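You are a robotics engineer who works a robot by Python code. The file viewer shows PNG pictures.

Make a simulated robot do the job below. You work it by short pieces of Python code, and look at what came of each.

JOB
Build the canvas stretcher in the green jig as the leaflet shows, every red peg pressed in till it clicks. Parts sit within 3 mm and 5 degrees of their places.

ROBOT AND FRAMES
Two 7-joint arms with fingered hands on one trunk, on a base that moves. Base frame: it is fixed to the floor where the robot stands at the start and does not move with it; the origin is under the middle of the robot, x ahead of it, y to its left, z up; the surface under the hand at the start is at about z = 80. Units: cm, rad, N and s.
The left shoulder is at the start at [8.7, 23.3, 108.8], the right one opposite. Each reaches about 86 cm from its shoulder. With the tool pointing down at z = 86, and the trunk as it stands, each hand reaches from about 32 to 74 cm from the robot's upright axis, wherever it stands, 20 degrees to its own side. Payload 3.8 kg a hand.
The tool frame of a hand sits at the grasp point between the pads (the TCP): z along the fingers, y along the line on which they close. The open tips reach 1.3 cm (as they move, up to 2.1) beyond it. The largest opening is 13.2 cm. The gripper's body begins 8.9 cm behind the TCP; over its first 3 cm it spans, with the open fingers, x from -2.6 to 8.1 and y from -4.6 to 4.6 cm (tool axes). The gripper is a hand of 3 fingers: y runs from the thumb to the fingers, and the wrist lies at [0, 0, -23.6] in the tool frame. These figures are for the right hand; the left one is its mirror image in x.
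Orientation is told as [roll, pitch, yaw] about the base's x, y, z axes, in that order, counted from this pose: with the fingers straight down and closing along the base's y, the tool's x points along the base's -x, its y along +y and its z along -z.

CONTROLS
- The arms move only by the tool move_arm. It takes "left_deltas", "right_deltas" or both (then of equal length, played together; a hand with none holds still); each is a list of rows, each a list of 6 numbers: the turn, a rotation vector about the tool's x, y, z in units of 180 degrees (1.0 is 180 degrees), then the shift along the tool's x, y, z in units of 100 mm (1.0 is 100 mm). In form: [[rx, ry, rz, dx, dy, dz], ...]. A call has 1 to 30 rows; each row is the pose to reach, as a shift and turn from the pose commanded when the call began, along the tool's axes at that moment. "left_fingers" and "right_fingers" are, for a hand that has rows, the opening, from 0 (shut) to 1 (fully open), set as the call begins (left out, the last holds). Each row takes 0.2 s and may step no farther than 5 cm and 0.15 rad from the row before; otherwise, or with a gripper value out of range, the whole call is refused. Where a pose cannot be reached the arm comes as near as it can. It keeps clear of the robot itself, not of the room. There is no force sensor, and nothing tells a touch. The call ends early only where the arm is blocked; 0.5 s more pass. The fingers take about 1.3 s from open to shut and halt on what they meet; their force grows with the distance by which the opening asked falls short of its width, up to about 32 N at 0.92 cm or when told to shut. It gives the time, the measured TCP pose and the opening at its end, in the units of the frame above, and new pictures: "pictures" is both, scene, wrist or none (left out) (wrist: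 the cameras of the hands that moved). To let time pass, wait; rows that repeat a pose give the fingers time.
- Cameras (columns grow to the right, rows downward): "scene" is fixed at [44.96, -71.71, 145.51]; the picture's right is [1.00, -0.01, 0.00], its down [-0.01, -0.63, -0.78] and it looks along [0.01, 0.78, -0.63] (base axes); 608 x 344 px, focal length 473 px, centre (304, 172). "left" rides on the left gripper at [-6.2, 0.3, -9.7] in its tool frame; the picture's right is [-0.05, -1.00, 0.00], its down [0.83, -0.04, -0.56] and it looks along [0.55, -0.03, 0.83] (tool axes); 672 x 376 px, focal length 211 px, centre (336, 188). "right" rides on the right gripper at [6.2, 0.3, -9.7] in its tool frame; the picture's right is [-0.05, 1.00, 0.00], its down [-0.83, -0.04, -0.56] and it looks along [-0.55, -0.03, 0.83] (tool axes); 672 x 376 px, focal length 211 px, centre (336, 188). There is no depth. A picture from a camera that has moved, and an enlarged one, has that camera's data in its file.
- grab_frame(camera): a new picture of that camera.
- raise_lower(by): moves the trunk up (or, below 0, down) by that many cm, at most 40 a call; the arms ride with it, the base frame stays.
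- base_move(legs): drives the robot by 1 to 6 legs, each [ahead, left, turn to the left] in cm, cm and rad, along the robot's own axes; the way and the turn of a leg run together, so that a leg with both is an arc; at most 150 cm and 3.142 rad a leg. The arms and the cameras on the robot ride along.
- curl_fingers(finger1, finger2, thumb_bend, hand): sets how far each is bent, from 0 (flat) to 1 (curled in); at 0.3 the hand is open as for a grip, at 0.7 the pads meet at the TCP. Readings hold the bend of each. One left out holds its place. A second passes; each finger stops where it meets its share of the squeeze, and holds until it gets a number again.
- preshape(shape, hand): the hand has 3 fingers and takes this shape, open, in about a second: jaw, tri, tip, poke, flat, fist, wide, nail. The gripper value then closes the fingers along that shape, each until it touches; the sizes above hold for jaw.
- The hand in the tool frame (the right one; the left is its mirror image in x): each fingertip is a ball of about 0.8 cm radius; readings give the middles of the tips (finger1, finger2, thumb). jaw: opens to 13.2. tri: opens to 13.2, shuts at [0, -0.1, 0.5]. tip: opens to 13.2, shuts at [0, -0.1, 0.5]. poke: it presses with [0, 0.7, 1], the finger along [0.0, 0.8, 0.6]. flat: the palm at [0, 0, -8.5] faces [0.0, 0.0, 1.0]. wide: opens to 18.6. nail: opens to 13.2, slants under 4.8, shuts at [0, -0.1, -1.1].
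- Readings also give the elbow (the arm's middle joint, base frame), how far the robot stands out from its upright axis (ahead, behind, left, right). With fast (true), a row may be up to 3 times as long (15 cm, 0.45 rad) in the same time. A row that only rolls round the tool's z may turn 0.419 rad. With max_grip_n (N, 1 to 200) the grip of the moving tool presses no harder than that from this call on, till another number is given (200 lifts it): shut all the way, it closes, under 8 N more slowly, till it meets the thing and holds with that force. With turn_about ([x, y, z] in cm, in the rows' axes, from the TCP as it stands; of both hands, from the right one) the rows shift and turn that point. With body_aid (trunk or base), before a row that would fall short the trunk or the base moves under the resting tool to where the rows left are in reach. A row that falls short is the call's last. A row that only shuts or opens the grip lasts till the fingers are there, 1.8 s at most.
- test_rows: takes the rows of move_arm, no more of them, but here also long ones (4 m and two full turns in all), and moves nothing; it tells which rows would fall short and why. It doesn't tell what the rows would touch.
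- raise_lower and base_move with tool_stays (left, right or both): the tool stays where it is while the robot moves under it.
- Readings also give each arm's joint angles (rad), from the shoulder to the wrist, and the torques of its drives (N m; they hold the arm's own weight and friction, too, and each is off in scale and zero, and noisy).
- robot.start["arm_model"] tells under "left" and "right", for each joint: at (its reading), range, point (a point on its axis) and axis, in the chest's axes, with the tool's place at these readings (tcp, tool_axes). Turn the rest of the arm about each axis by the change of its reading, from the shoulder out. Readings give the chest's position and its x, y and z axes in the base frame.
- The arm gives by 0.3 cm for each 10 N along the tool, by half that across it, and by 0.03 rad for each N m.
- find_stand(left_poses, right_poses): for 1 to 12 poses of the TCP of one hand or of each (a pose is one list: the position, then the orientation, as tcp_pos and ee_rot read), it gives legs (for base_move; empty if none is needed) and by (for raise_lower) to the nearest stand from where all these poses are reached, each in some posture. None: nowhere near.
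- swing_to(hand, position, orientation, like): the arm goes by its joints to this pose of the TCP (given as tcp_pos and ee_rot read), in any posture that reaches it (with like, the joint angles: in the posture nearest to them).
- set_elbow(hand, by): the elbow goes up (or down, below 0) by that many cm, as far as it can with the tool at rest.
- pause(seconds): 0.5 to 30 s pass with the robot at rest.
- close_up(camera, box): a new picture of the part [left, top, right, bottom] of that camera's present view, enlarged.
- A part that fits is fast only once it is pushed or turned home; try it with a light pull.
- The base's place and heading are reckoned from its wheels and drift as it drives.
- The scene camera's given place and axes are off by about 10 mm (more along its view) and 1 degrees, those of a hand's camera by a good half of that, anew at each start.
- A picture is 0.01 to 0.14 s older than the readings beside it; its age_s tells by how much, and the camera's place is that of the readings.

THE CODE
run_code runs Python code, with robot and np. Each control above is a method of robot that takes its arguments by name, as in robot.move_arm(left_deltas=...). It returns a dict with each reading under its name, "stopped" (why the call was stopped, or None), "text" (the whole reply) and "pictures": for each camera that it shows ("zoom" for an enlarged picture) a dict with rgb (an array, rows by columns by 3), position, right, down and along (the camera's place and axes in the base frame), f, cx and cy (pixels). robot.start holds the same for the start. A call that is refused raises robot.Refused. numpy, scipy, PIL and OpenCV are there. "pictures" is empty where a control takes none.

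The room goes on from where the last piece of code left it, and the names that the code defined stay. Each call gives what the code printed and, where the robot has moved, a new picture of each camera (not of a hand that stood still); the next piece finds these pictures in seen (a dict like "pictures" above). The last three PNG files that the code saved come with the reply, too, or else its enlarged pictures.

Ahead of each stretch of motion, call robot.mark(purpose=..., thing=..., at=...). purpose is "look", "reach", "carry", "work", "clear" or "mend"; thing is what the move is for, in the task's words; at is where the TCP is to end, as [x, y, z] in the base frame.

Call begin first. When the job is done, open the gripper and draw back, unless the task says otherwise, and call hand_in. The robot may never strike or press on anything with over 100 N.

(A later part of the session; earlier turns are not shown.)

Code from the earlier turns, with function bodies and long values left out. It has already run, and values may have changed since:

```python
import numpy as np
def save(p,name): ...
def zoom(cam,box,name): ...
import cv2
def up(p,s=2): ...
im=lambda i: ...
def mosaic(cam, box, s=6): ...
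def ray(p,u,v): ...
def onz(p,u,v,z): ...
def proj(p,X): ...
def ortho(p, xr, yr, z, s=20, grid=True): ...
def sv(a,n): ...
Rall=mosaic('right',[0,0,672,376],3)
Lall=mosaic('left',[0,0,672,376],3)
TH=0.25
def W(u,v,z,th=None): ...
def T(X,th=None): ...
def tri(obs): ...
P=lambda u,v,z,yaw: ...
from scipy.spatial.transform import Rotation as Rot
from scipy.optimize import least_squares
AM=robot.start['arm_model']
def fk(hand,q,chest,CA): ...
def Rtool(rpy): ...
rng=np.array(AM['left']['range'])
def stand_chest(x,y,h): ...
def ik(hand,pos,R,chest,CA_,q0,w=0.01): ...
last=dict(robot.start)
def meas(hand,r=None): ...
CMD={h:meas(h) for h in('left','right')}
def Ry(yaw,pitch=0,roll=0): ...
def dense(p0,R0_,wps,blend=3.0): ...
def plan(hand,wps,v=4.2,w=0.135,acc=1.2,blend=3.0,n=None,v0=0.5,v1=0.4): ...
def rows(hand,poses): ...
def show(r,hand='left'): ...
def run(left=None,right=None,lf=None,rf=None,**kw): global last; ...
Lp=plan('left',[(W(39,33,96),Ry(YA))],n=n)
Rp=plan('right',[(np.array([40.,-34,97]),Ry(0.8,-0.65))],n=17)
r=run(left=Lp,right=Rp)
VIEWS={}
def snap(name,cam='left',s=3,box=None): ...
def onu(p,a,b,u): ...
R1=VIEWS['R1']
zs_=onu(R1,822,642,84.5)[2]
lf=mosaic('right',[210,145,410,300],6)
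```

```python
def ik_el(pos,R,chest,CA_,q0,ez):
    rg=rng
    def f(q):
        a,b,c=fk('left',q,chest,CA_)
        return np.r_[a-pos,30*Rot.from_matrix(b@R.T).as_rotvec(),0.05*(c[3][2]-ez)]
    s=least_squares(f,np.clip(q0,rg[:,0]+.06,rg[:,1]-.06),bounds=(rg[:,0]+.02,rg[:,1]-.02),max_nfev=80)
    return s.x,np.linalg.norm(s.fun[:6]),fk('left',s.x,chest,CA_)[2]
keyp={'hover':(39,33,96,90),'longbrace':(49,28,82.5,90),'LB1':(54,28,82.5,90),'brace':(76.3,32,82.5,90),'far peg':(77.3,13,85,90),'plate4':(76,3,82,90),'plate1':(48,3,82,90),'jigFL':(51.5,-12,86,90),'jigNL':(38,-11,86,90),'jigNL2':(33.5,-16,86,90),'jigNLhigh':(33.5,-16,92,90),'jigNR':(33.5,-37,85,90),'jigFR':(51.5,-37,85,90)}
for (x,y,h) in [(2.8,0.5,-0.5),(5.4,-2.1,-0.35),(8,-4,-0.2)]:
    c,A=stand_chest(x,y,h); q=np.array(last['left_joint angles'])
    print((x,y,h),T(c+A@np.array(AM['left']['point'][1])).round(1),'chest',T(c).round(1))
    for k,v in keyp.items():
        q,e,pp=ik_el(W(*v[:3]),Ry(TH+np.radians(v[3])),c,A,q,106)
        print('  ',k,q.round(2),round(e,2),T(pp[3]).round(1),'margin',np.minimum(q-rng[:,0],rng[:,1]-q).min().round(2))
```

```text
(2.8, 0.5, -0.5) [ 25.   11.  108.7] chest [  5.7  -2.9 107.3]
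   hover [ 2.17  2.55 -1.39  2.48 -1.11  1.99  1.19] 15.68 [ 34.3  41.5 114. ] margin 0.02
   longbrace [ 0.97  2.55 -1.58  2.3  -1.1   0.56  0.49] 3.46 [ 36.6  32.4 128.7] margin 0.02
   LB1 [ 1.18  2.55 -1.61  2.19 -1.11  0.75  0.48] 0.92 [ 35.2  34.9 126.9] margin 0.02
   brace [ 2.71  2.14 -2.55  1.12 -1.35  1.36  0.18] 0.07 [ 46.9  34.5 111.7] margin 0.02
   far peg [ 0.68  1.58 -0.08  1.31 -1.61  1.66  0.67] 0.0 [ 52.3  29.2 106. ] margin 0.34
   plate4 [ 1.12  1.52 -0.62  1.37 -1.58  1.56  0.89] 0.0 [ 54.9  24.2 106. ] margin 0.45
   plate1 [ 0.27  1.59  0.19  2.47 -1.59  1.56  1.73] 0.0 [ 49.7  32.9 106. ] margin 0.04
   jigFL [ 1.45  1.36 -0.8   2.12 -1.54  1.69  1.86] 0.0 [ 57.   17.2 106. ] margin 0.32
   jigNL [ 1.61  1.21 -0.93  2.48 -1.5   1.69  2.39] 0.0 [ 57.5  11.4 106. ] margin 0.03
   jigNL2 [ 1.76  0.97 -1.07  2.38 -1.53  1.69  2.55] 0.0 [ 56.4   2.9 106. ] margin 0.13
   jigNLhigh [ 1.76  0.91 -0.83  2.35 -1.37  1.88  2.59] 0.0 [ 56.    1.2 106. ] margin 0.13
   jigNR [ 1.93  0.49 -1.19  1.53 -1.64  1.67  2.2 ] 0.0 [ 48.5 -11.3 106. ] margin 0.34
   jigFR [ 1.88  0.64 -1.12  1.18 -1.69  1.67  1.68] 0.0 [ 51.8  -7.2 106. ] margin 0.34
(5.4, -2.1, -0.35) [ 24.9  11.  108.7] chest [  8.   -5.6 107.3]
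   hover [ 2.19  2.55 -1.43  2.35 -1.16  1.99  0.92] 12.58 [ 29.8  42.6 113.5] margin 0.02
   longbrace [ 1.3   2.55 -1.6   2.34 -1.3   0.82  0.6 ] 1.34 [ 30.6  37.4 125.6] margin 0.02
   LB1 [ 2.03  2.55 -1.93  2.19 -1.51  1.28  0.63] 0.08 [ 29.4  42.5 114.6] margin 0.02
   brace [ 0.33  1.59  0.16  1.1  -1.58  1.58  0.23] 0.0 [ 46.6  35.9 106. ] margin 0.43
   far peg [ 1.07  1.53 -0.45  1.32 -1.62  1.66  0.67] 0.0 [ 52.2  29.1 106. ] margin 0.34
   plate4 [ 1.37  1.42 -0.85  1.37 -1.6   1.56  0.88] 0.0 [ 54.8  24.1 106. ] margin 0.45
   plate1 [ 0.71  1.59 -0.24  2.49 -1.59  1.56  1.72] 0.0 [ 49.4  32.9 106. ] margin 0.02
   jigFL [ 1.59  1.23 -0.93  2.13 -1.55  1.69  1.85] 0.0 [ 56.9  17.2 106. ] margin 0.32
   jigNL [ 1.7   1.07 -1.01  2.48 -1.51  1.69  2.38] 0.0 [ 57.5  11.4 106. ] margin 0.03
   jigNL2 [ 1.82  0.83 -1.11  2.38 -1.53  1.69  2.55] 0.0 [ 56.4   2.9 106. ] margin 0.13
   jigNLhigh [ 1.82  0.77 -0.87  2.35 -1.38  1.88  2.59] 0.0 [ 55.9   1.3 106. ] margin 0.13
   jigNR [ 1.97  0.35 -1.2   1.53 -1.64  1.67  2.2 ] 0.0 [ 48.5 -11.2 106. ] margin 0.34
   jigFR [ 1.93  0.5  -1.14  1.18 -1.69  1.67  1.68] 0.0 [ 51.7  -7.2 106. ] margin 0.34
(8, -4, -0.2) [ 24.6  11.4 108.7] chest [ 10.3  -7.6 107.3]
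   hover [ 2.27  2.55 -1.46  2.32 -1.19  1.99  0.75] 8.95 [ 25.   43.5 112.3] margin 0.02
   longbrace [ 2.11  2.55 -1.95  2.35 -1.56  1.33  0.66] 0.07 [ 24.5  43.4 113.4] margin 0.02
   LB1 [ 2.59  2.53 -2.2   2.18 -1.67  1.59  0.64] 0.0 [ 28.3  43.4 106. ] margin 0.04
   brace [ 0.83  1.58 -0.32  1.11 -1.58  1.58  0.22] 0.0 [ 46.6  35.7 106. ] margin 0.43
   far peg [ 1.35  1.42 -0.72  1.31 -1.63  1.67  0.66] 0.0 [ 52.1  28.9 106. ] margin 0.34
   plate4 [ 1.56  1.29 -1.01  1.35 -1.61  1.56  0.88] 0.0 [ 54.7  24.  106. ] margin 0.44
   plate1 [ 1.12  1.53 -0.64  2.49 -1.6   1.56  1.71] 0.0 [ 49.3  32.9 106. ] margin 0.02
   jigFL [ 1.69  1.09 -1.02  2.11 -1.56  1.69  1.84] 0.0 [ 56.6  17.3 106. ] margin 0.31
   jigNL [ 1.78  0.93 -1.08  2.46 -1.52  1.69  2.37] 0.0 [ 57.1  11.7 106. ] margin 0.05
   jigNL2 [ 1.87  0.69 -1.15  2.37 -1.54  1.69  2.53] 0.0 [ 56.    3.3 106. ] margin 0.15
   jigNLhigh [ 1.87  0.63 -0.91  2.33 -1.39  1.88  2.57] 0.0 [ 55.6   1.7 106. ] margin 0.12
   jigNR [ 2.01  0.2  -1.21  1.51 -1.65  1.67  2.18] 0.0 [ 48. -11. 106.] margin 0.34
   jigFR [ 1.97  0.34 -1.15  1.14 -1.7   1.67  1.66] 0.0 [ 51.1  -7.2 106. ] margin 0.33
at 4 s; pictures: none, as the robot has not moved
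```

```python
from scipy import ndimage as ndi
COR={'left':np.zeros(6),'right':np.zeros(6),'scene':np.zeros(6)}
BASE={0:np.zeros(3)}   # epoch -> offset (dx,dy,dyaw) of the reckoned frame against the working frame
EPOCH=0
for p in VIEWS.values(): p['ep']=0
def campose(p,cor=None,base=None,dv=None):
    c=COR[p['cam']] if cor is None else cor
    A=np.stack([p['right'],p['down'],p['along']],1).astype(float)
    U,_,Vt=np.linalg.svd(A);A=U@Vt
    o=p['position']+A@c[:3]; A=A@Rot.from_rotvec(c[3:]).as_matrix()
    if p['cam']!='scene':
        b=BASE[p['ep']] if base is None else base
        dv=p.get('dv',np.zeros(6)) if dv is None else dv
        Q=Rot.from_rotvec(dv[3:]).as_matrix(); o=p['tcp']+Q@(o-p['tcp'])+dv[:3]; A=Q@A
        Q=Rot.from_rotvec([0,0,b[2]]).as_matrix(); o=Q@o+[b[0],b[1],0]; A=Q@A
    return o,A
def C(p):
    if isinstance(p,str): p=VIEWS[p]
    o,A=campose(p); q=dict(p); q.update(position=o,right=A[:,0],down=A[:,1],along=A[:,2]); return q
def Wv(X):
    X=np.asarray(X,float); c,s=np.cos(TH),np.sin(TH)
    return np.stack([c*X[...,0]-s*X[...,1],s*X[...,0]+c*X[...,1],X[...,2]],-1)
def samp(p,Xt,gray=True):
    uv=proj(p,Wv(Xt)).astype(np.float32)-0.5
    sh=uv.shape[:-1]; uv=uv.reshape(sh[0],-1,2)
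    o=cv2.remap(p['rgb'],uv[...,0],uv[...,1],cv2.INTER_CUBIC).reshape(*sh,3)
    return o.astype(np.float32).mean(-1) if gray else o
def top(p,ur,vr,z,s=40,grid=True,gain=1.0):
    # table-frame top view: up = +u, left = +v
    us=ur[1]-(np.arange(int((ur[1]-ur[0])*s))+.5)/s; vs=vr[1]-(np.arange(int((vr[1]-vr[0])*s))+.5)/s
    U,V=np.meshgrid(us,vs,indexing='ij')
    o=samp(p,np.stack([U,V,np.full_like(U,z)],-1),False)
    o=np.ascontiguousarray(np.clip(o.astype(float)*gain,0,255).astype(np.uint8))
    if grid:
        g=o.copy(); st=1 if s>=25 else 5
        for x in range(int(np.ceil(ur[0]/st))*st,int(np.floor(ur[1]))+1,st):
            r=int(round((ur[1]-x)*s)); cv2.line(g,(0,r),(o.shape[1],r),(255,255,255),1)
            for im in(o,g): cv2.putText(im,str(x),(2,r-2),0,0.4,(255,255,0),1)
        for y in range(int(np.ceil(vr[0]/st))*st,int(np.floor(vr[1]))+1,st):
            c=int(round((vr[1]-y)*s)); cv2.line(g,(c,0),(c,o.shape[0]),(255,255,255),1)
            for im in(o,g): cv2.putText(im,str(y),(c+2,12),0,0.4,(255,255,0),1)
        o=cv2.addWeighted(o,0.82,g,0.18,0)
    return o
def circle(p,X,r0=0.48,search=0.35,sign=1,rr=0.12):
    # dark disc in a level plane, near table point X; returns centre (table frame), radius, quality
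    X=np.array(X,float); s=0.02
    g=np.arange(-(search+r0+0.3),search+r0+0.3,s)
    U,V=np.meshgrid(g,g,indexing='ij')
    I=np.log(samp(p,np.stack([X[0]+U,X[1]+V,np.full_like(U,X[2])],-1))+8)
    I=ndi.gaussian_filter(I,1.5)
    best=None
    k=np.arange(-(r0+0.28),r0+0.28+1e-6,s); KU,KV=np.meshgrid(k,k,indexing='ij'); KR=np.hypot(KU,KV)
    for r in np.arange(r0-rr,r0+rr+.01,0.04):
        K=(np.exp(-((KR-r-0.07)/0.05)**2)); K/=K.sum(); K2=np.exp(-((KR-r+0.07)/0.05)**2); K-=K2/K2.sum()
        F=sign*cv2.filter2D(I,-1,K.astype(np.float32)); F[np.hypot(U,V)>search]=-9
        i=np.unravel_index(F.argmax(),F.shape)
        if best is None or F[i]>best[0]: best=(F[i],U[i],V[i],r)
    q,cu,cv_,r=best
    an=np.linspace(0,2*np.pi,48,endpoint=False)
    for it in range(2):
        rs=r+np.arange(-0.12,0.121,0.01)
        pu=cu+np.cos(an)[:,None]*rs; pv=cv_+np.sin(an)[:,None]*rs
        J=ndi.map_coordinates(np.exp(I),[(pu-g[0])/s,(pv-g[0])/s],order=1)
        D=sign*np.gradient(J,axis=1); D=np.maximum(D-0.5*D.max(1,keepdims=True),0)+1e-9
        re=(D*rs).sum(1)/D.sum(1); wt=np.sqrt(D.max(1)/D.max())
        eu=cu+np.cos(an)*re; ev=cv_+np.sin(an)*re
        so=least_squares(lambda a:wt*(np.hypot(eu-a[0],ev-a[1])-a[2]),[cu,cv_,r],loss='cauchy',f_scale=0.015)
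        cu,cv_,r=so.x
    return np.array([X[0]+cu,X[1]+cv_,X[2]]),r,q,np.std(so.fun)
OBS={}  # (view,point)->(pixel,sigma px)
def addhole(view,name,px,z,r0=0.48,search=0.3):
    p=C(view); X=T(onz(p,*px,z)); c,r,q,sd=circle(p,X,r0,search)
    uv=proj(p,Wv(c)); OBS[(view,name)]=(uv,0.6)
    print(view,name,c.round(2),'r',round(r,3),'q',round(q,2),'sd',round(sd,3),(uv-px).round(1))
ZB=82.7
for n,a,z in [('lbr_L',(270,158),ZB),('lbr_R',(414,482),ZB),('lb1_L',(378,198),ZB),('lb1_R',(492,412),ZB),('lb2_L',(495,182),ZB),('lb2_R',(632,389),ZB),('sb1_LL',(578,120),ZB),('sb1_L',(608,163),ZB),('sb1_R',(684,276),ZB),('sb1_RR',(720,329),ZB),('sb2_LL',(691,105),ZB),('sb2_L',(723,149),ZB),('sb2_R',(806,259),ZB),('sb2_RR',(845,311),ZB),('p1c',(411,589),81.2),('p1a',(443,660),81.2),('p1b',(527,570),81.2),('p2c',(622,555),81.2),('p2a',(661,624),81.2),('p2b',(734,537),81.2),('p3c',(911,493),81.2),('p3b',(814,525),81.2)]: addhole('S1',n,a,z)
for n,a,z in [('lbr_L',(1410,150),ZB),('lbr_R',(1190,758),ZB),('lb1_L',(1460,334),ZB),('lb1_R',(1293,710),ZB),('lb2_L',(1621,339),ZB),('sb1_LL',(1898,183),ZB),('sb1_L',(1785,339),ZB),('sb1_R',(1602,589),ZB),('sb2_L',(1943,348),ZB),('sb2_R',(1728,596),ZB),('sb2_RR',(1662,671),ZB),('p1c',(1141,803),81.2),('p1a',(1129,847),81.2),('p1b',(1216,806),81.2),('p2c',(1279,809),81.2),('p2a',(1258,852),81.2),('p2b',(1353,812),81.2),('sb1_M',(1663,469),81.5),('sb2_M',(1800,476),81.5)]: addhole('L1',n,a,z)
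addhole('L0','lbr_L',(425,41),ZB)
for n,a,z in [('lbr_R',(1538,481),ZB),('p1a',(1301,500),81.2),('p1c',(1399,476),81.2),('p1b',(1397,552),81.2),('p2a',(1308,627),81.2),('sb1_R',(1735,661),ZB),('sb1_L',(1966,618),ZB),('sb2_L',(1915,690),ZB),('p3b',(1390,704),81.2),('p3c',(1405,747),81.2),('p3a',(1333,770),81.2),('p4a',(1318,803),81.2),('p4c',(1386,791),81.2),('p4b',(1385,828),81.2)]: addhole('R0',n,a,z)
```

```text
S1 lbr_L [49.75 38.91 82.7 ] r 0.45 q 0.94 sd 0.006 [0.9 0.3]
S1 lbr_R [49.32 10.5  82.7 ] r 0.46 q 1.12 sd 0.008 [0.7 0.7]
S1 lb1_L [53.7  33.69 82.7 ] r 0.452 q 0.83 sd 0.009 [0.9 0.9]
S1 lb1_R [53.74 14.67 82.7 ] r 0.46 q 1.03 sd 0.004 [0.7 0.5]
S1 lb2_L [59.36 33.86 82.7 ] r 0.453 q 0.76 sd 0.007 [0.6 0. ]
S1 lb2_R [59.87 14.86 82.7 ] r 0.458 q 0.88 sd 0.007 [1.1 0.5]
S1 sb1_LL [64.99 38.89 82.7 ] r 0.446 q 0.75 sd 0.009 [ 0.9 -0.1]
S1 sb1_L [65.01 34.18 82.7 ] r 0.455 q 0.71 sd 0.009 [1. 1.]
S1 sb1_R [65.02 23.19 82.7 ] r 0.455 q 0.84 sd 0.006 [1.1 0.6]
S1 sb1_RR [65.02 18.48 82.7 ] r 0.458 q 0.89 sd 0.007 [0.8 0.5]
S1 sb2_LL [70.75 38.89 82.7 ] r 0.447 q 0.74 sd 0.011 [0.5 0.9]
S1 sb2_L [70.75 34.18 82.7 ] r 0.449 q 0.8 sd 0.005 [1.  0.1]
S1 sb2_R [70.76 23.19 82.7 ] r 0.455 q 0.75 sd 0.007 [0.9 0.8]
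S1 sb2_RR [70.77 18.5  82.7 ] r 0.46 q 0.78 sd 0.008 [0.8 0.5]
S1 p1c [47.89  5.57 81.2 ] r 0.471 q 1.24 sd 0.009 [0.6 0. ]
S1 p1a [47.9   0.85 81.2 ] r 0.474 q 0.99 sd 0.008 [0.8 0.5]
S1 p1b [52.58  5.58 81.2 ] r 0.472 q 1.24 sd 0.008 [0.8 0.5]
S1 p2c [56.48  5.58 81.2 ] r 0.471 q 1.13 sd 0.009 [0.9 0.3]
S1 p2a [56.49  0.87 81.2 ] r 0.471 q 1.05 sd 0.01 [0.5 0.4]
S1 p2b [61.16  5.6  81.2 ] r 0.468 q 1.12 sd 0.009 [1.4 0.3]
S1 p3c [69.08  6.63 81.2 ] r 0.463 q 0.92 sd 0.008 [0.4 0.9]
S1 p3b [64.52  5.57 81.2 ] r 0.468 q 1.11 sd 0.008 [1.1 0.1]
L1 lbr_L [50.86 39.4  82.7 ] r 0.471 q 0.66 sd 0.004 [0.4 0.6]
L1 lbr_R [50.24 11.29 82.7 ] r 0.456 q 0.91 sd 0.008 [1.2 0.9]
L1 lb1_L [54.78 34.2  82.7 ] r 0.469 q 0.83 sd 0.003 [0.3 0.8]
L1 lb1_R [54.68 15.4  82.7 ] r 0.459 q 0.82 sd 0.008 [0.8 0.3]
L1 lb2_L [60.47 34.36 82.7 ] r 0.47 q 0.82 sd 0.003 [0.7 0.3]
L1 sb1_LL [66.17 39.34 82.7 ] r 0.468 q 0.69 sd 0.004 [0.2 1. ]
L1 sb1_L [66.13 34.67 82.7 ] r 0.469 q 0.69 sd 0.004 [0.3 0.4]
L1 sb1_R [66.06 23.76 82.7 ] r 0.463 q 0.78 sd 0.008 [1.1 1.2]
L1 sb2_L [71.91 34.65 82.7 ] r 0.468 q 0.74 sd 0.005 [1.6 1. ]
L1 sb2_R [71.82 23.75 82.7 ] r 0.463 q 0.72 sd 0.008 [0.6 0.6]
L1 sb2_RR [71.78 19.1  82.7 ] r 0.462 q 0.79 sd 0.011 [0.5 1.5]
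L1 p1c [48.81  5.06 81.2 ] r 0.466 q 1.02 sd 0.011 [0.5 0.9]
L1 p1a [48.79  0.35 81.2 ] r 0.469 q 0.75 sd 0.015 [0.2 0.5]
L1 p1b [53.55  5.06 81.2 ] r 0.461 q 0.89 sd 0.015 [0.8 1. ]
L1 p2c [57.5   5.03 81.2 ] r 0.469 q 0.83 sd 0.011 [0.  0.7]
L1 p2a [57.48  0.32 81.2 ] r 0.472 q 0.73 sd 0.019 [0.2 0.8]
L1 p2b [62.25  5.01 81.2 ] r 0.467 q 0.8 sd 0.014 [0.7 0.9]
L1 sb1_M [66.43 29.09 81.5 ] r 0.473 q 0.62 sd 0.005 [0.9 1. ]
L1 sb2_M [72.27 29.08 81.5 ] r 0.47 q 0.55 sd 0.006 [0.4 1.5]
L0 lbr_L [50.43 39.08 82.7 ] r 0.472 q 0.99 sd 0.003 [ 0.2 -0.2]
R0 lbr_R [50.55 11.95 82.7 ] r 0.339 q 0.72 sd 0.031 [1.  0.4]
R0 p1a [49.22  1.39 81.2 ] r 0.502 q 0.73 sd 0.004 [0.5 1. ]
R0 p1c [49.25  6.28 81.2 ] r 0.5 q 0.88 sd 0.007 [1.6 0.1]
R0 p1b [54.12  6.26 81.2 ] r 0.495 q 1.02 sd 0.007 [0.4 0.9]
R0 p2a [58.12  1.34 81.2 ] r 0.492 q 1.03 sd 0.009 [0.6 0.4]
R0 sb1_R [66.85 24.68 82.7 ] r 0.479 q 0.85 sd 0.01 [0.1 1.2]
R0 sb1_L [66.93 35.99 82.7 ] r 0.476 q 0.84 sd 0.011 [0.3 0.5]
R0 sb2_L [72.81 35.91 82.7 ] r 0.476 q 0.97 sd 0.014 [1.1 1. ]
R0 p3b [66.47  6.15 81.2 ] r 0.491 q 1.15 sd 0.011 [0.5 1. ]
R0 p3c [71.18  7.21 81.2 ] r 0.485 q 0.95 sd 0.013 [0.3 0.8]
R0 p3a [72.24  2.47 81.2 ] r 0.48 q 1.17 sd 0.014 [1.1 0.6]
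R0 p4a [75.81  1.25 81.2 ] r 0.485 q 1.1 sd 0.015 [0.4 0.5]
R0 p4c [75.84  6.12 81.2 ] r 0.484 q 1.11 sd 0.015 [1.3 0.5]
R0 p4b [80.64  6.09 81.2 ] r 0.481 q 0.99 sd 0.013 [0.7 1.2]
at 4 s; pictures: none, as the robot has not moved
```

```python
del OBS[('R0','lbr_R')]
PT={}
from scipy.sparse import lil_matrix
def bundle(extra=None,verbose=True,sp=0.03,sr=0.001):
    names=sorted({n for v,n in OBS}); views=sorted({v for v,n in OBS if VIEWS[v]['cam']!='scene'})
    for n in names:
        if n not in PT:
            ob=[(C(v),*OBS[(v,m)][0]) for v,m in OBS if m==n]
            PT[n]=T(tri(ob)[0]) if len(ob)>1 else T(onz(*ob[0],82.5))
    eps=[e for e in sorted(BASE) if e!=max(BASE)]
    cams=['left','right','scene']
    x0=np.concatenate([COR[c] for c in cams]+[BASE[e] for e in eps]+[VIEWS[v].get('dv',np.zeros(6)) for v in views]+[PT[n] for n in names])
    o1=18;o2=o1+3*len(eps);o3=o2+6*len(views)
    byv={}
    for (v,n),(uv,sg) in OBS.items(): byv.setdefault(v,[]).append((names.index(n),uv,sg))
    byv={v:(np.array([a[0] for a in l]),np.array([a[1] for a in l]),np.array([a[2] for a in l])) for v,l in byv.items()}
    def f(x,parts=False):
        X=x[o3:].reshape(-1,3); XW=Wv(X); out=[]; d={}
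        for v,(idx,uv,sg) in byv.items():
            p=VIEWS[v]; ci=cams.index(p['cam'])
            b=x[o1+3*eps.index(p['ep']):][:3] if p['ep'] in eps else np.zeros(3)
            dv=x[o2+6*views.index(v):][:6] if v in views else np.zeros(6)
            o,A=campose(p,x[6*ci:6*ci+6],b,dv)
            Y=(XW[idx]-o)@A; e=np.stack([p['cx']+p['f']*Y[:,0]/Y[:,2],p['cy']+p['f']*Y[:,1]/Y[:,2]],1)-uv
            out.append((e/sg[:,None]).ravel()); d[v]=(idx,e)
        if parts: return d
        out+= [x[0:3]/.4,x[3:6]/.008,x[6:9]/.4,x[9:12]/.008,x[12:15]/[.8,.8,1.5],x[15:18]/.015]
        out.append((x[o1:o2].reshape(-1,3)/[1,1,.03]).ravel()); out.append((x[o2:o3].reshape(-1,6)/([sp]*3+[sr]*3)).ravel())
        out.append((X[:,2]-82.3)/5)
        if extra: out.append(extra(dict(zip(names,X))))
        return np.concatenate(out)
    s=least_squares(f,x0,x_scale='jac',loss='soft_l1',f_scale=2.0,max_nfev=30); x=s.x
    for i,c in enumerate(cams): COR[c]=x[6*i:6*i+6].copy()
    for i,e in enumerate(eps): BASE[e]=x[o1+3*i:][:3].copy()
    for i,v in enumerate(views): VIEWS[v]['dv']=x[o2+6*i:][:6].copy()
    for n,X in zip(names,x[o3:].reshape(-1,3)): PT[n]=X.copy()
    sd=np.sqrt(np.diag(np.linalg.inv(s.jac.T@s.jac)))
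    if verbose:
        for i,c in enumerate(cams): print(c,COR[c].round(4),'sd',sd[6*i:6*i+6].round(4))
        print(BASE)
        for v,(idx,e) in f(x,True).items():
            k=np.hypot(*e.T).argmax(); print(v,len(idx),'rms',np.sqrt((e**2).mean()).round(2),'worst',names[idx[k]],e[k].round(1),VIEWS[v].get('dv',np.zeros(1)).round(4))
    return dict(zip(names,sd[o3:].reshape(-1,3)))
def extra(X):
    o=[]
    for pre in(('lb','sb'),('p1','p2','p3','p4')):
        z=np.array([X[n][2] for n in X if n.startswith(pre) and not n.endswith('_M') and '@' not in n and 'pin' not in n]); o+=list((z-z.mean())/0.01)
    return np.array(o)
sd=bundle(extra)
for n in sorted(PT): print(n,PT[n].round(2),sd[n].round(2))
```

```text
left [-0.2789 -0.0441 -0.3641 -0.0046 -0.0013 -0.0013] sd [0.1563 0.1945 0.2753 0.0026 0.0034 0.0038]
right [-0.1826 -0.378   0.3304 -0.0044 -0.0008 -0.0021] sd [0.2999 0.2322 0.2881 0.0034 0.0033 0.0038]
scene [-0.1455 -0.9498 -0.3453 -0.0035  0.0059  0.0011] sd [0.4597 0.4058 0.9276 0.0019 0.0035 0.0028]
{0: array([0., 0., 0.])}
S1 22 rms 0.05 worst sb1_L [-0.2 -0. ] [0.]
L1 19 rms 0.05 worst p1c [ 0.1 -0.1] [-0.0006 -0.0005  0.0007 -0.0001 -0.0001  0.0001]
L0 1 rms 0.02 worst lbr_L [-0. -0.] [ 0.0015  0.0008  0.0007  0.0001 -0.0001 -0.    ]
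R0 13 rms 0.07 worst sb1_L [-0.2  0. ] [-0.0007 -0.001  -0.0025 -0.     -0.0001  0.    ]
lb1_L [54.54 34.3  82.86] [0.21 0.14 0.35]
lb1_R [54.51 15.3  82.86] [0.19 0.16 0.35]
lb2_L [60.24 34.46 82.86] [0.25 0.16 0.35]
lb2_R [60.7  15.46 82.86] [0.24 0.19 0.35]
lbr_L [50.58 39.52 82.86] [0.19 0.15 0.35]
lbr_R [50.04 11.13 82.86] [0.17 0.17 0.35]
p1a [48.4   0.81 81.87] [0.17 0.24 0.35]
p1b [53.1   5.51 81.87] [0.19 0.21 0.35]
p1c [48.4   5.51 81.87] [0.17 0.21 0.35]
p2a [56.99  0.8  81.87] [0.22 0.25 0.35]
p2b [61.68  5.49 81.87] [0.25 0.24 0.35]
p2c [56.99  5.49 81.87] [0.22 0.22 0.35]
p3a [70.66  1.91 81.87] [0.33 0.28 0.35]
p3b [65.04  5.44 81.87] [0.27 0.24 0.35]
p3c [69.61  6.49 81.87] [0.31 0.25 0.35]
p4a [74.13  0.75 81.87] [0.37 0.3  0.35]
p4b [78.8   5.43 81.87] [0.41 0.29 0.35]
p4c [74.13  5.44 81.87] [0.36 0.27 0.35]
sb1_L [65.92 34.78 82.86] [0.29 0.18 0.35]
sb1_LL [65.93 39.47 82.86] [0.3  0.2  0.35]
sb1_M [65.53 29.43 82.3 ] [5.7  2.11 5.  ]
sb1_R [65.91 23.78 82.86] [0.27 0.17 0.35]
sb1_RR [65.9  19.08 82.86] [0.27 0.19 0.35]
sb2_L [71.72 34.76 82.86] [0.33 0.21 0.35]
sb2_LL [71.72 39.46 82.86] [0.34 0.23 0.35]
sb2_M [71.23 29.42 82.3 ] [6.91 2.11 5.  ]
sb2_R [71.7  23.78 82.86] [0.32 0.2  0.35]
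sb2_RR [71.7  19.08 82.86] [0.32 0.21 0.35]
at 4 s; pictures: none, as the robot has not moved
```

```python
for k in OBS: OBS[k]=(OBS[k][0],0.2)
sv(top(C('L1'),(46,81),(7,44),82.86,30),'a.png')
sv(top(C('S1'),(46,81),(-3,44),82.86,25),'b.png')
```

```text
at 4 s; pictures: a.png, b.png
```

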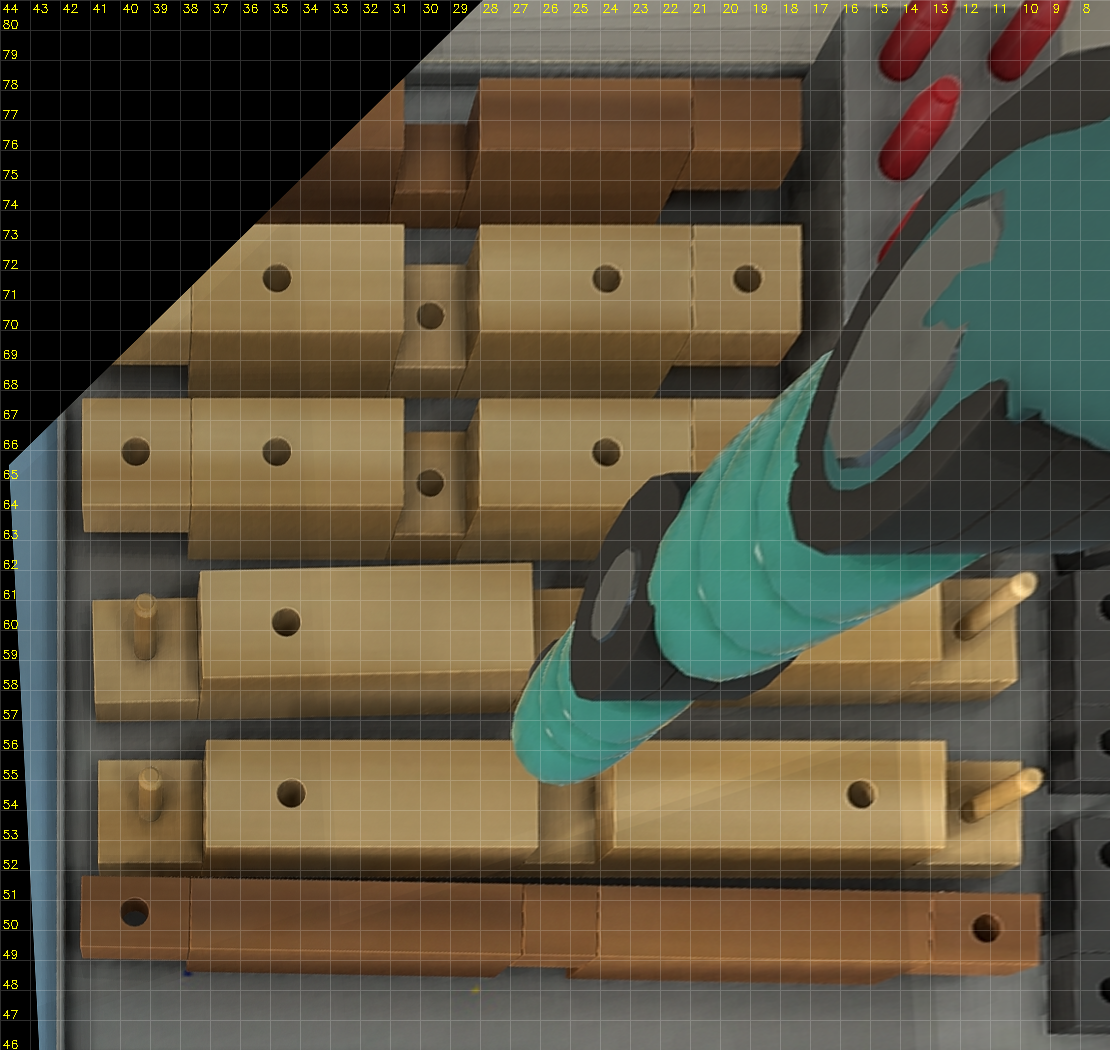

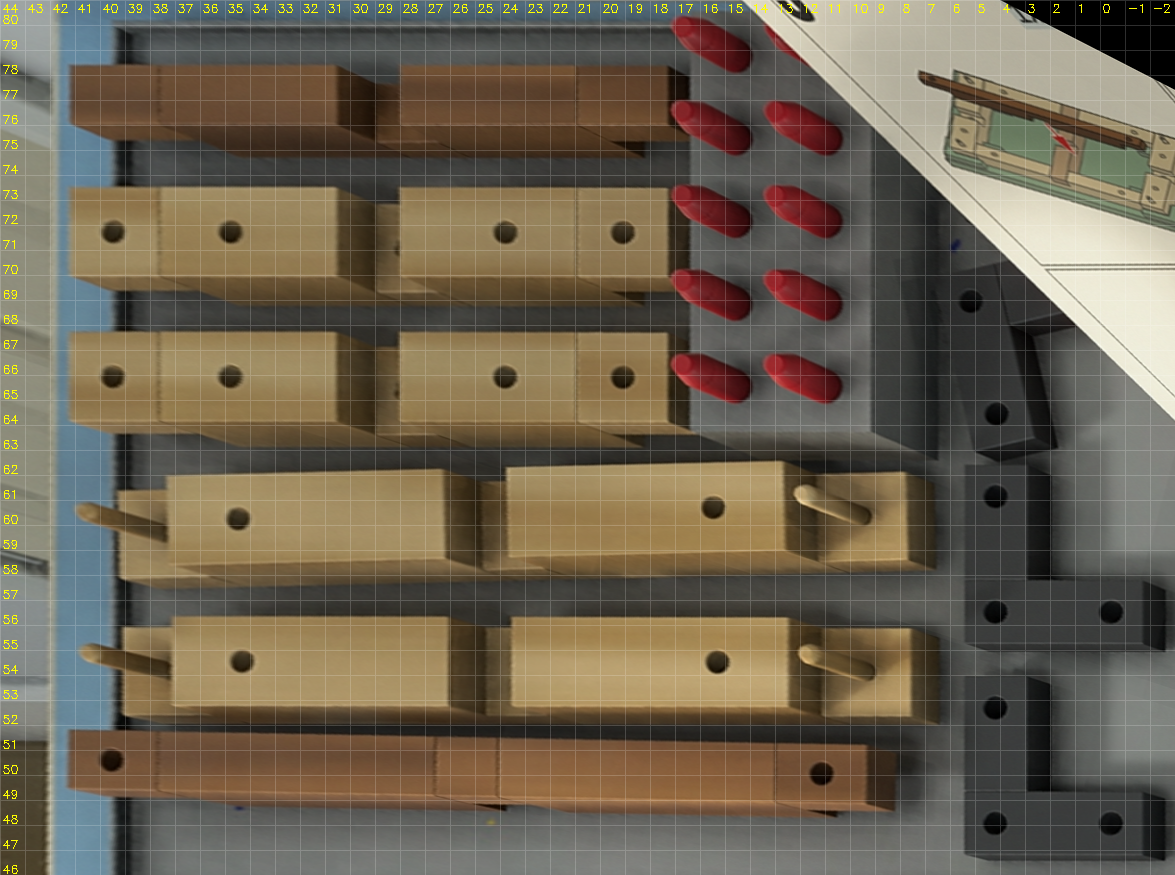

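```python
def Rt(yaw_deg,lean=None):
    R=Ry(TH+np.radians(yaw_deg))
    return R
def mark(p,th,X): robot.mark(purpose=p,thing=th,at=[float(x) for x in X])
tgt=W(60.3,28,88)
mark('reach','first long bar',tgt)
r=run(left=plan('left',[(W(50,30.5,90.5),Rt(90.7)),(tgt,Rt(91.4))],blend=6),lf=4.1/13.2)
print(r['left_fingertips'],r['left_bend'])
save(snap('L2'),'a.png'); save(snap('S2','scene',6,[270,10,420,170]),'b.png')
```

```text
left t 6.4 stopped None uvz [60.29 27.9  88.08] cmd [60.3 28.  88. ] rpy [0.004, 0.003, 1.846] rot err [-0.004   0.003   0.0008] open 3.65 elbow [ 35.3  44.2 114.2] q [1.869, 1.627, -1.415, 1.634, -1.358, 1.466, 0.702]
[[-1.29, 2.45, 0.34], [1.23, 2.37, 0.37], [-0.01, -2.55, 0.25]] [0.6, 0.6, 0.59]
at 6 s; pictures: scene, left, b.png
```

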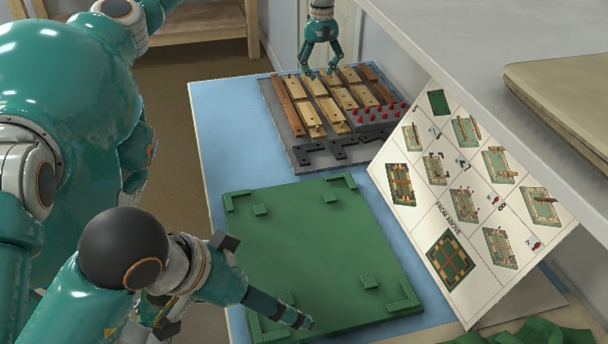

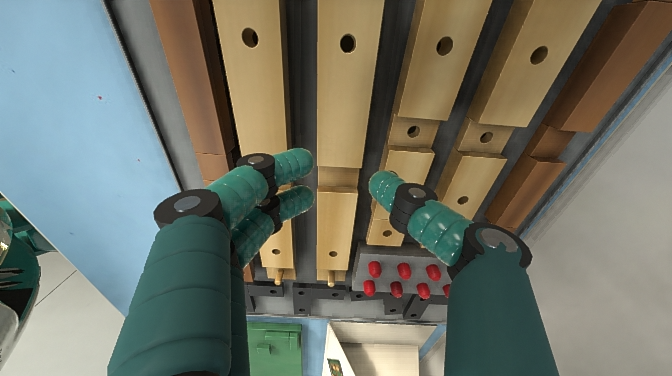

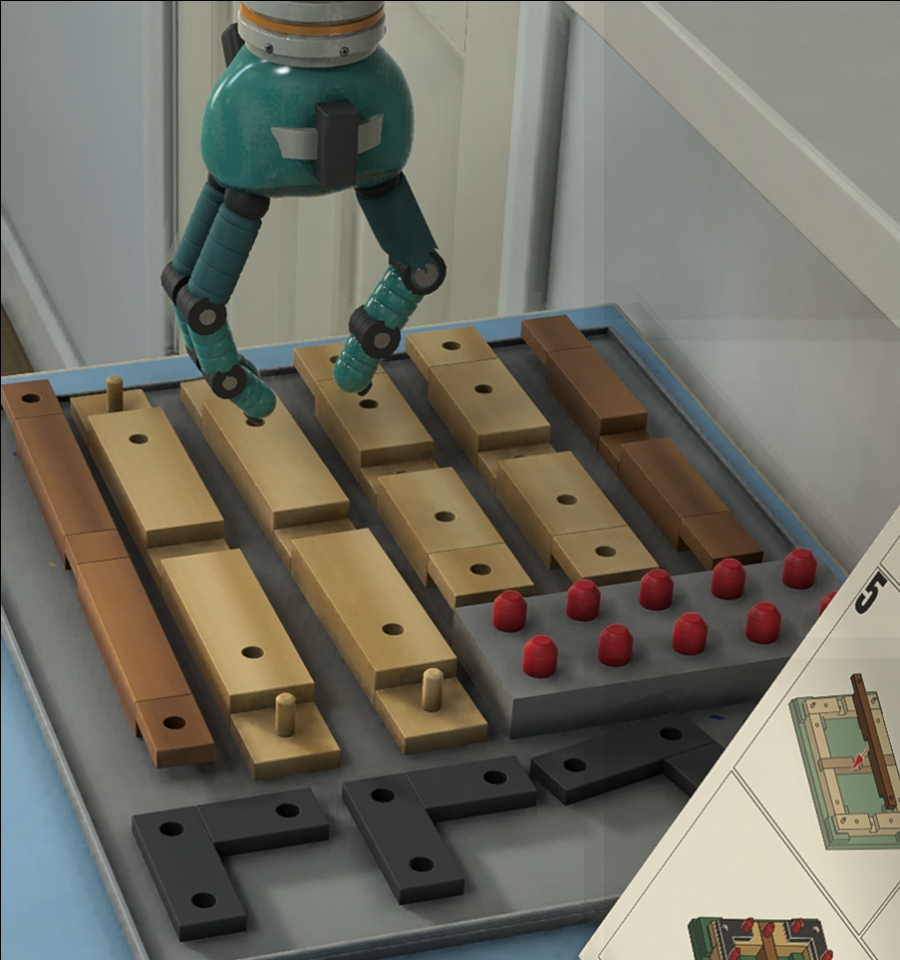

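```python
def autoobs(view,names,search=0.25,minq=0.45,maxsd=0.025,r0=0.455,pr=True,sig=0.2):
    p=C(view); H,Wd=p['rgb'].shape[:2]; got=[]
    for n in names:
        X=PT[n]; uv=proj(p,Wv(X))
        if (Wv(X)-p['position'])@p['along']<2 or not(25<uv[0]<Wd-25 and 25<uv[1]<H-25): continue
        c,r,q,sd=circle(p,X,r0,search,rr=0.04)
        ok=q>minq and sd<maxsd and abs(r-r0)<0.03
        if ok: OBS[(view,n)]=(proj(p,Wv(c)),sig); got.append(n)
        if pr: print(n,(c-X)[:2].round(3),round(r,3),round(q,2),round(sd,3),'ok' if ok else '--')
    return got
for n in('sb1_M','sb2_M'):
    k=('L1',n); PT[n]=T(onz(C('L1'),*OBS[k][0],81.96))
autoobs('L2',list(PT))
sd=bundle(extra)
for n in ('lb1_L','lb2_L','lb2_R','sb1_M','p1a','p4b'): print(n,PT[n].round(2),sd[n].round(2))
g=robot.grab_frame(camera='left'); print(g['text'])
save(mosaic('left',[140,110,560,330],4),'a.png')
```

```text
Traceback (most recent call last):
  File "code18", line 13, in <module>
    autoobs('L2',list(PT))
    ~~~~~~~^^^^^^^^^^^^^^^
  File "code18", line 2, in autoobs
    p=C(view); H,Wd=p['rgb'].shape[:2]; got=[]
  File "code14", line 19, in C
    o,A=campose(p); q=dict(p); q.update(position=o,right=A[:,0],down=A[:,1],along=A[:,2]); return q
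        ~~~~~~~^^^
  File "code14", line 12, in campose
    b=BASE[p['ep']] if base is None else base
           ~^^^^^^
KeyError: 'ep'
at 6 s; pictures: none, as the robot has not moved
```

```python
_snap=snap
def snap(name,cam='left',s=3,box=None):
    p=_snap(name,cam,s,box); p['ep']=EPOCH; return p
for p in VIEWS.values(): p.setdefault('ep',0)
autoobs('L2',list(PT))
sd=bundle(extra)
for n in ('lb1_L','lb2_L','lb2_R','sb1_M','p1a','p4b'): print(n,PT[n].round(2),sd[n].round(2))
g=robot.grab_frame(camera='left'); print(g['text'])
save(mosaic('left',[140,110,560,330],4),'a.png')
```

```text
lb1_L [-0.073 -0.021] 0.481 1.12 0.004 ok
lb1_R [-0.035 -0.104] 0.473 1.03 0.006 ok
lb2_L [-0.059 -0.015] 0.45 1.65 0.005 ok
lb2_R [ 0.005 -0.09 ] 0.473 0.93 0.006 ok
lbr_R [-0.052 -0.105] 0.48 0.2 0.013 --
p1a [-0.032 -0.128] 0.472 0.2 0.015 --
p1b [-0.015 -0.145] 0.473 1.1 0.01 ok
p1c [ 0.251 -0.104] 0.52 0.06 0.022 --
p2a [ 0.015 -0.152] 0.465 0.88 0.011 ok
p2b [ 0.032 -0.137] 0.472 1.02 0.009 ok
p2c [ 0.004 -0.136] 0.474 1.02 0.009 ok
p3a [ 0.111 -0.124] 0.472 0.91 0.012 ok
p3b [ 0.06  -0.118] 0.471 1.07 0.009 ok
p3c [ 0.019 -0.14 ] 0.404 0.48 0.015 --
p4a [ 0.149 -0.117] 0.469 1.05 0.01 ok
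p4b [-0.22  -0.173] 0.573 0.01 0.027 --
p4c [ 0.132 -0.1  ] 0.456 0.66 0.025 ok
sb1_L [-0.005  0.006] 0.472 0.82 0.003 ok
sb1_M [ 0.009 -0.027] 0.477 0.92 0.003 ok
sb1_R [0.073 0.105] 0.472 0.13 0.019 --
sb1_RR [ 0.028 -0.067] 0.475 1.05 0.005 ok
sb2_L [0.034 0.023] 0.472 0.84 0.003 ok
sb2_M [ 0.052 -0.019] 0.475 0.78 0.002 ok
sb2_R [ 0.062 -0.048] 0.477 0.87 0.003 ok
sb2_RR [-0.261  0.049] 0.354 0.06 0.025 --
left [-2.939e-01  2.500e-03 -3.335e-01 -4.800e-03 -2.100e-03  3.000e-04] sd [0.0609 0.17   0.2464 0.0009 0.0014 0.0017]
right [-0.0949 -0.4799  0.3307 -0.0069 -0.001  -0.0011] sd [0.1014 0.1801 0.2512 0.0013 0.0016 0.0019]
scene [-0.3143 -1.144  -0.2644 -0.0044  0.0069  0.0014] sd [0.2068 0.2482 0.29   0.0005 0.0015 0.0012]
{0: array([0., 0., 0.])}
S1 22 rms 0.04 worst lb1_L [0.1 0.1] [0.]
L1 19 rms 0.06 worst lb2_L [-0.2  0.1] [ 0.0039 -0.0042  0.0177  0.0002 -0.0009  0.0012]
L0 1 rms 0.0 worst lbr_L [-0. -0.] [ 0.0019  0.0009  0.0008  0.0001 -0.0001 -0.0001]
R0 13 rms 0.03 worst sb1_L [-0.1  0. ] [-0.001  -0.0005 -0.0027 -0.     -0.0001  0.    ]
L2 18 rms 0.04 worst lb2_L [ 0.2 -0.1] [-0.0043  0.003  -0.0169 -0.0003  0.0008 -0.0011]
lb1_L [54.49 34.24 82.96] [0.06 0.06 0.3 ]
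lb2_L [60.17 34.39 82.97] [0.06 0.06 0.3 ]
lb2_R [60.63 15.46 82.97] [0.06 0.07 0.3 ]
sb1_M [65.85 29.22 82.06] [0.06 0.07 0.3 ]
p1a [48.34  0.85 81.97] [0.07 0.08 0.3 ]
p4b [78.74  5.46 81.97] [0.1  0.11 0.3 ]
taken
at 6 s; pictures: a.png
```

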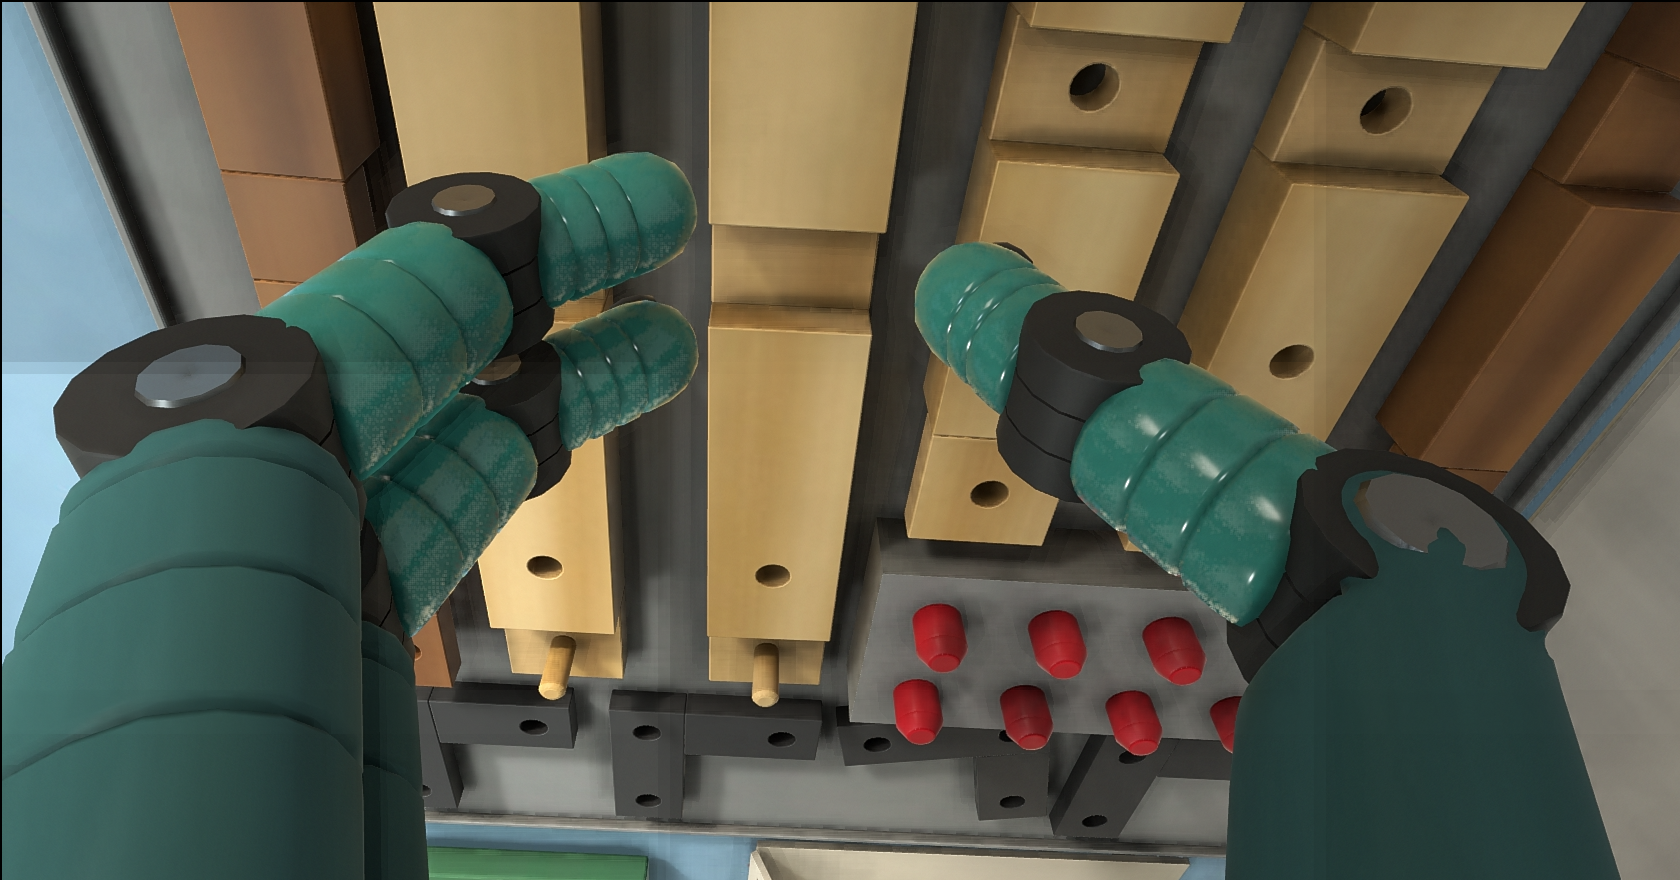

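```python
def toolcam(p):
    # camera pose in the tool frame (calibrated)
    o,A=campose(p,dv=np.zeros(6),base=np.zeros(3)); R=p['R']
    q=dict(p); A=R.T@A; q.update(position=R.T@(o-p['tcp']),right=A[:,0],down=A[:,1],along=A[:,2]); return q
def sphere_outline(p,c,r):
    d=np.array(c)-p['position']; D=np.linalg.norm(d); d/=D
    a=np.cross(d,[0.3,0.5,0.1]);a/=np.linalg.norm(a);b=np.cross(d,a)
    t=np.linspace(0,2*np.pi,60); rho=r*np.sqrt(1-(r/D)**2)
    return proj(p,np.array(c)-d*r*r/D+rho*(np.cos(t)[:,None]*a+np.sin(t)[:,None]*b))
def poly(im,uv,col,closed=False,k=1,off=(0,0)):
    cv2.polylines(im,[np.round(((np.asarray(uv)-off)*k-0.5)*16).astype(np.int32)],closed,col,1,cv2.LINE_AA,4)
tiles=[]
for v in('L1','L2'):
    q=toolcam(VIEWS[v]); print(q['position'].round(2)); row=[]
    for c in q['tips']:
        uv=proj(q,c); x0,y0=int(uv[0])-100,int(uv[1])-100
        im=cv2.resize(q['rgb'][y0:y0+200,x0:x0+200],None,fx=2,fy=2,interpolation=cv2.INTER_CUBIC)
        poly(im,sphere_outline(q,c,0.8),(255,0,0),k=2,off=(x0,y0)); row.append(im)
    tiles.append(np.hstack(row))
sv(np.vstack(tiles),'a.png')
S2=C('S2'); tcp,R=meas('left')
im=cv2.resize(S2['rgb'][150:450,140:480],None,fx=3,fy=3,interpolation=cv2.INTER_CUBIC)
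for c in VIEWS['L2']['tips']: poly(im,sphere_outline(S2,tcp+R@c,0.8),(255,0,0),k=3,off=(140,150))
sv(im,'b.png')
q=toolcam(VIEWS['L2'])
def onx(q,px,x):
    o,d=ray(q,*px); return o+d*(x-o[0])/d[0]
cv=lambda a:((a[0]/4+140)*3,(a[1]/4+110)*3)
for n,a,x in[('f1 dip',(463,198),-2.1),('f1 pip',(188,373),-2.2),('th ip',(1108,330),-0.95),('th mcp',(1435,512),-1.1)]: print(n,onx(q,cv(a),x).round(2))
qs=dict(S2); A=R.T@np.stack([S2['right'],S2['down'],S2['along']],1); qs.update(position=R.T@(S2['position']-tcp),right=A[:,0],down=A[:,1],along=A[:,2])
for n,a,x in[('f2 dip',(229,383),2.1),('f2 pip',(207,317),2.2),('th ip',(382,340),0.95),('th mcp',(428,272),1.1)]: print(n,onx(qs,a,x).round(2))
```

```text
[-6.43  0.51 -9.9 ]
[-6.39  0.59 -9.93]
f1 dip [-2.1   3.87 -1.62]
f1 pip [-2.2   4.89 -4.89]
th ip [-0.95 -3.44 -1.93]
th mcp [-1.1  -5.39 -4.76]
f2 dip [ 2.1   4.01 -1.72]
f2 pip [ 2.2   5.04 -4.96]
th ip [ 0.95 -3.33 -2.16]
th mcp [ 1.1  -5.24 -5.16]
at 6 s; pictures: a.png, b.png
```

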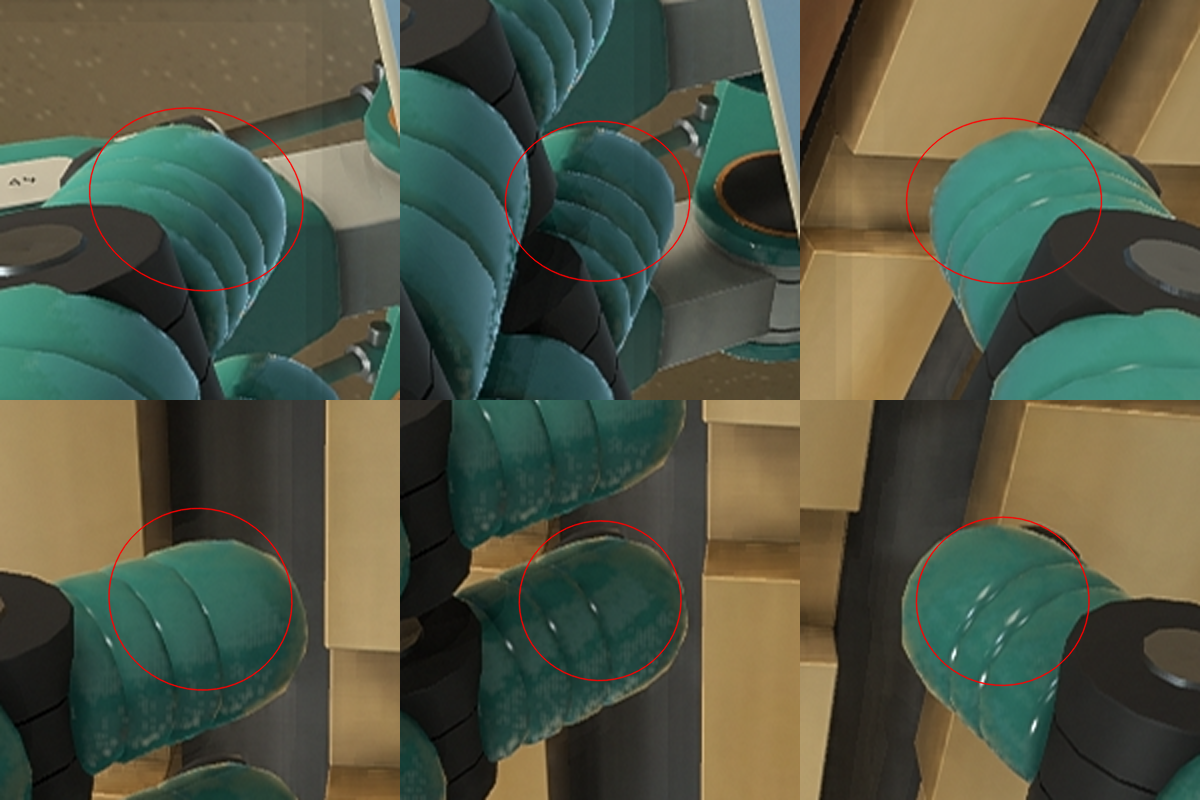

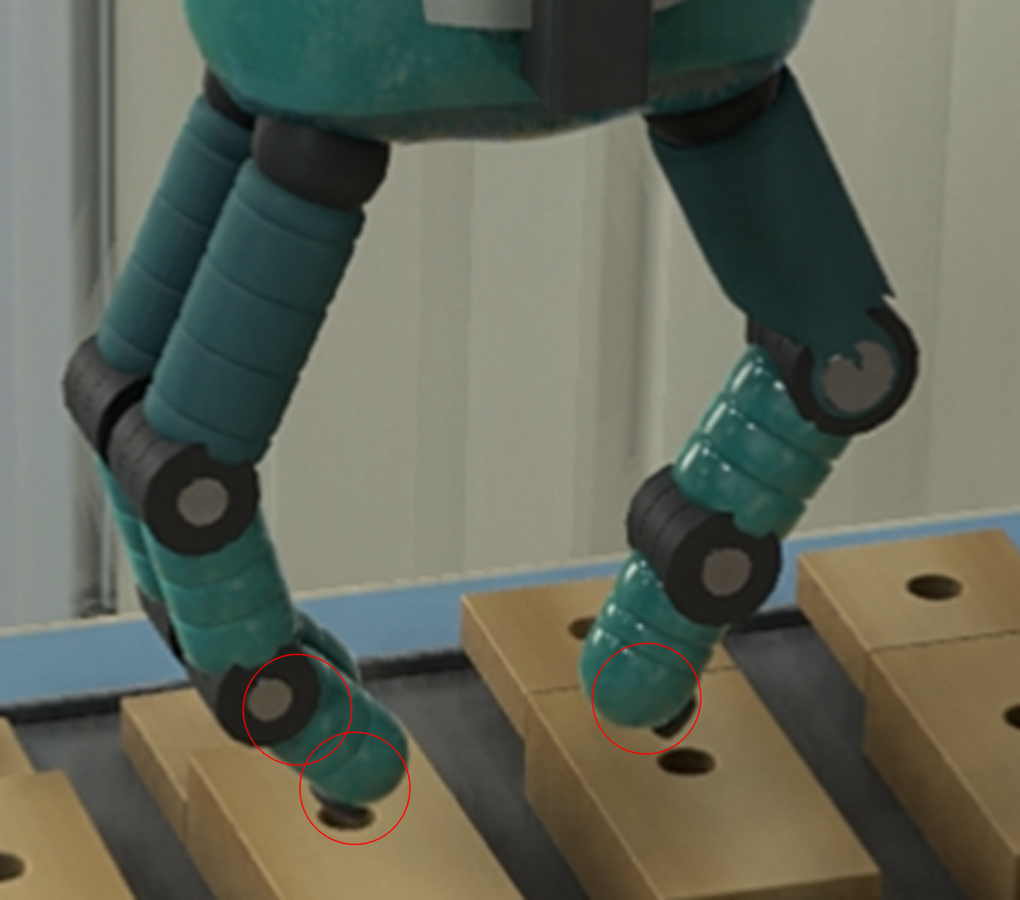

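```python
mark('reach','first long bar',CMD['left'][0])
r=robot.base_move(legs=[[6.6,-3.9,-0.22]],tool_stays='left'); last=r
print(r['text'])
EPOCH=1; BASE[1]=np.zeros(3)
show(r); CMD['right']=meas('right')
save(snap('L3'),'a.png'); save(snap('S3','scene',6,[270,10,420,170]),'b.png')
```

```text
time: 8.8
left_tcp_pos: [51.34, 42.11, 88.04]
left_ee_rot: [-0.001, 0.005, 1.85]
left_opening: 4.16
left_shape: jaw
left_bend: [0.58, 0.58, 0.57]
left_fingertips: [[-1.21, 2.85, 0.53], [1.23, 2.75, 0.49], [0.02, -2.97, 0.42]]
left_joint angles: [1.686, 2.227, -1.482, 1.901, -1.253, 1.297, 0.531]
left_joint torques: [2.89, 4.4, 6.95, -2.95, -0.05, -0.01, 0.05]
left_elbow: [22.45, 46.51, 118.64]
right_tcp_pos: [38.15, -46.55, 97.05]
right_ee_rot: [-0.003, -0.649, 0.591]
right_opening: 13.22
right_shape: jaw
right_bend: [0.3, 0.3, 0.3]
right_fingertips: [[1.26, 7.42, 0.43], [-1.15, 7.44, 0.42], [0.07, -7.52, 0.37]]
right_joint angles: [0.415, 1.175, 0.778, 2.246, 1.735, -1.728, -1.695]
right_joint torques: [4.42, 11.22, 2.59, 0.84, 0.08, 0.48, 0.1]
right_elbow: [6.2, -60.02, 94.25]
trunk travel left (down, up): [-37.3, 10.9]
robot x, y, heading: [6.27, -4.71, -0.215]
stands out: [47.1, 28.0, 63.4, 61.6]
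chest position: [10.35, -5.65, 107.21]
chest axes: [[0.8706, -0.1898, -0.454], [0.213, 0.9771, -0.0002], [0.4436, -0.0965, 0.891]]
left t 8.8 stopped None uvz [60.16 28.1  88.04] cmd [60.3 28.  88. ] rpy [-0.001, 0.005, 1.85] rot err [-0.0045 -0.0023  0.0048] open 4.16 elbow [ 33.3  39.5 118.6] q [1.686, 2.227, -1.482, 1.901, -1.253, 1.297, 0.531]
at 9 s; pictures: scene, right, left, b.png
```

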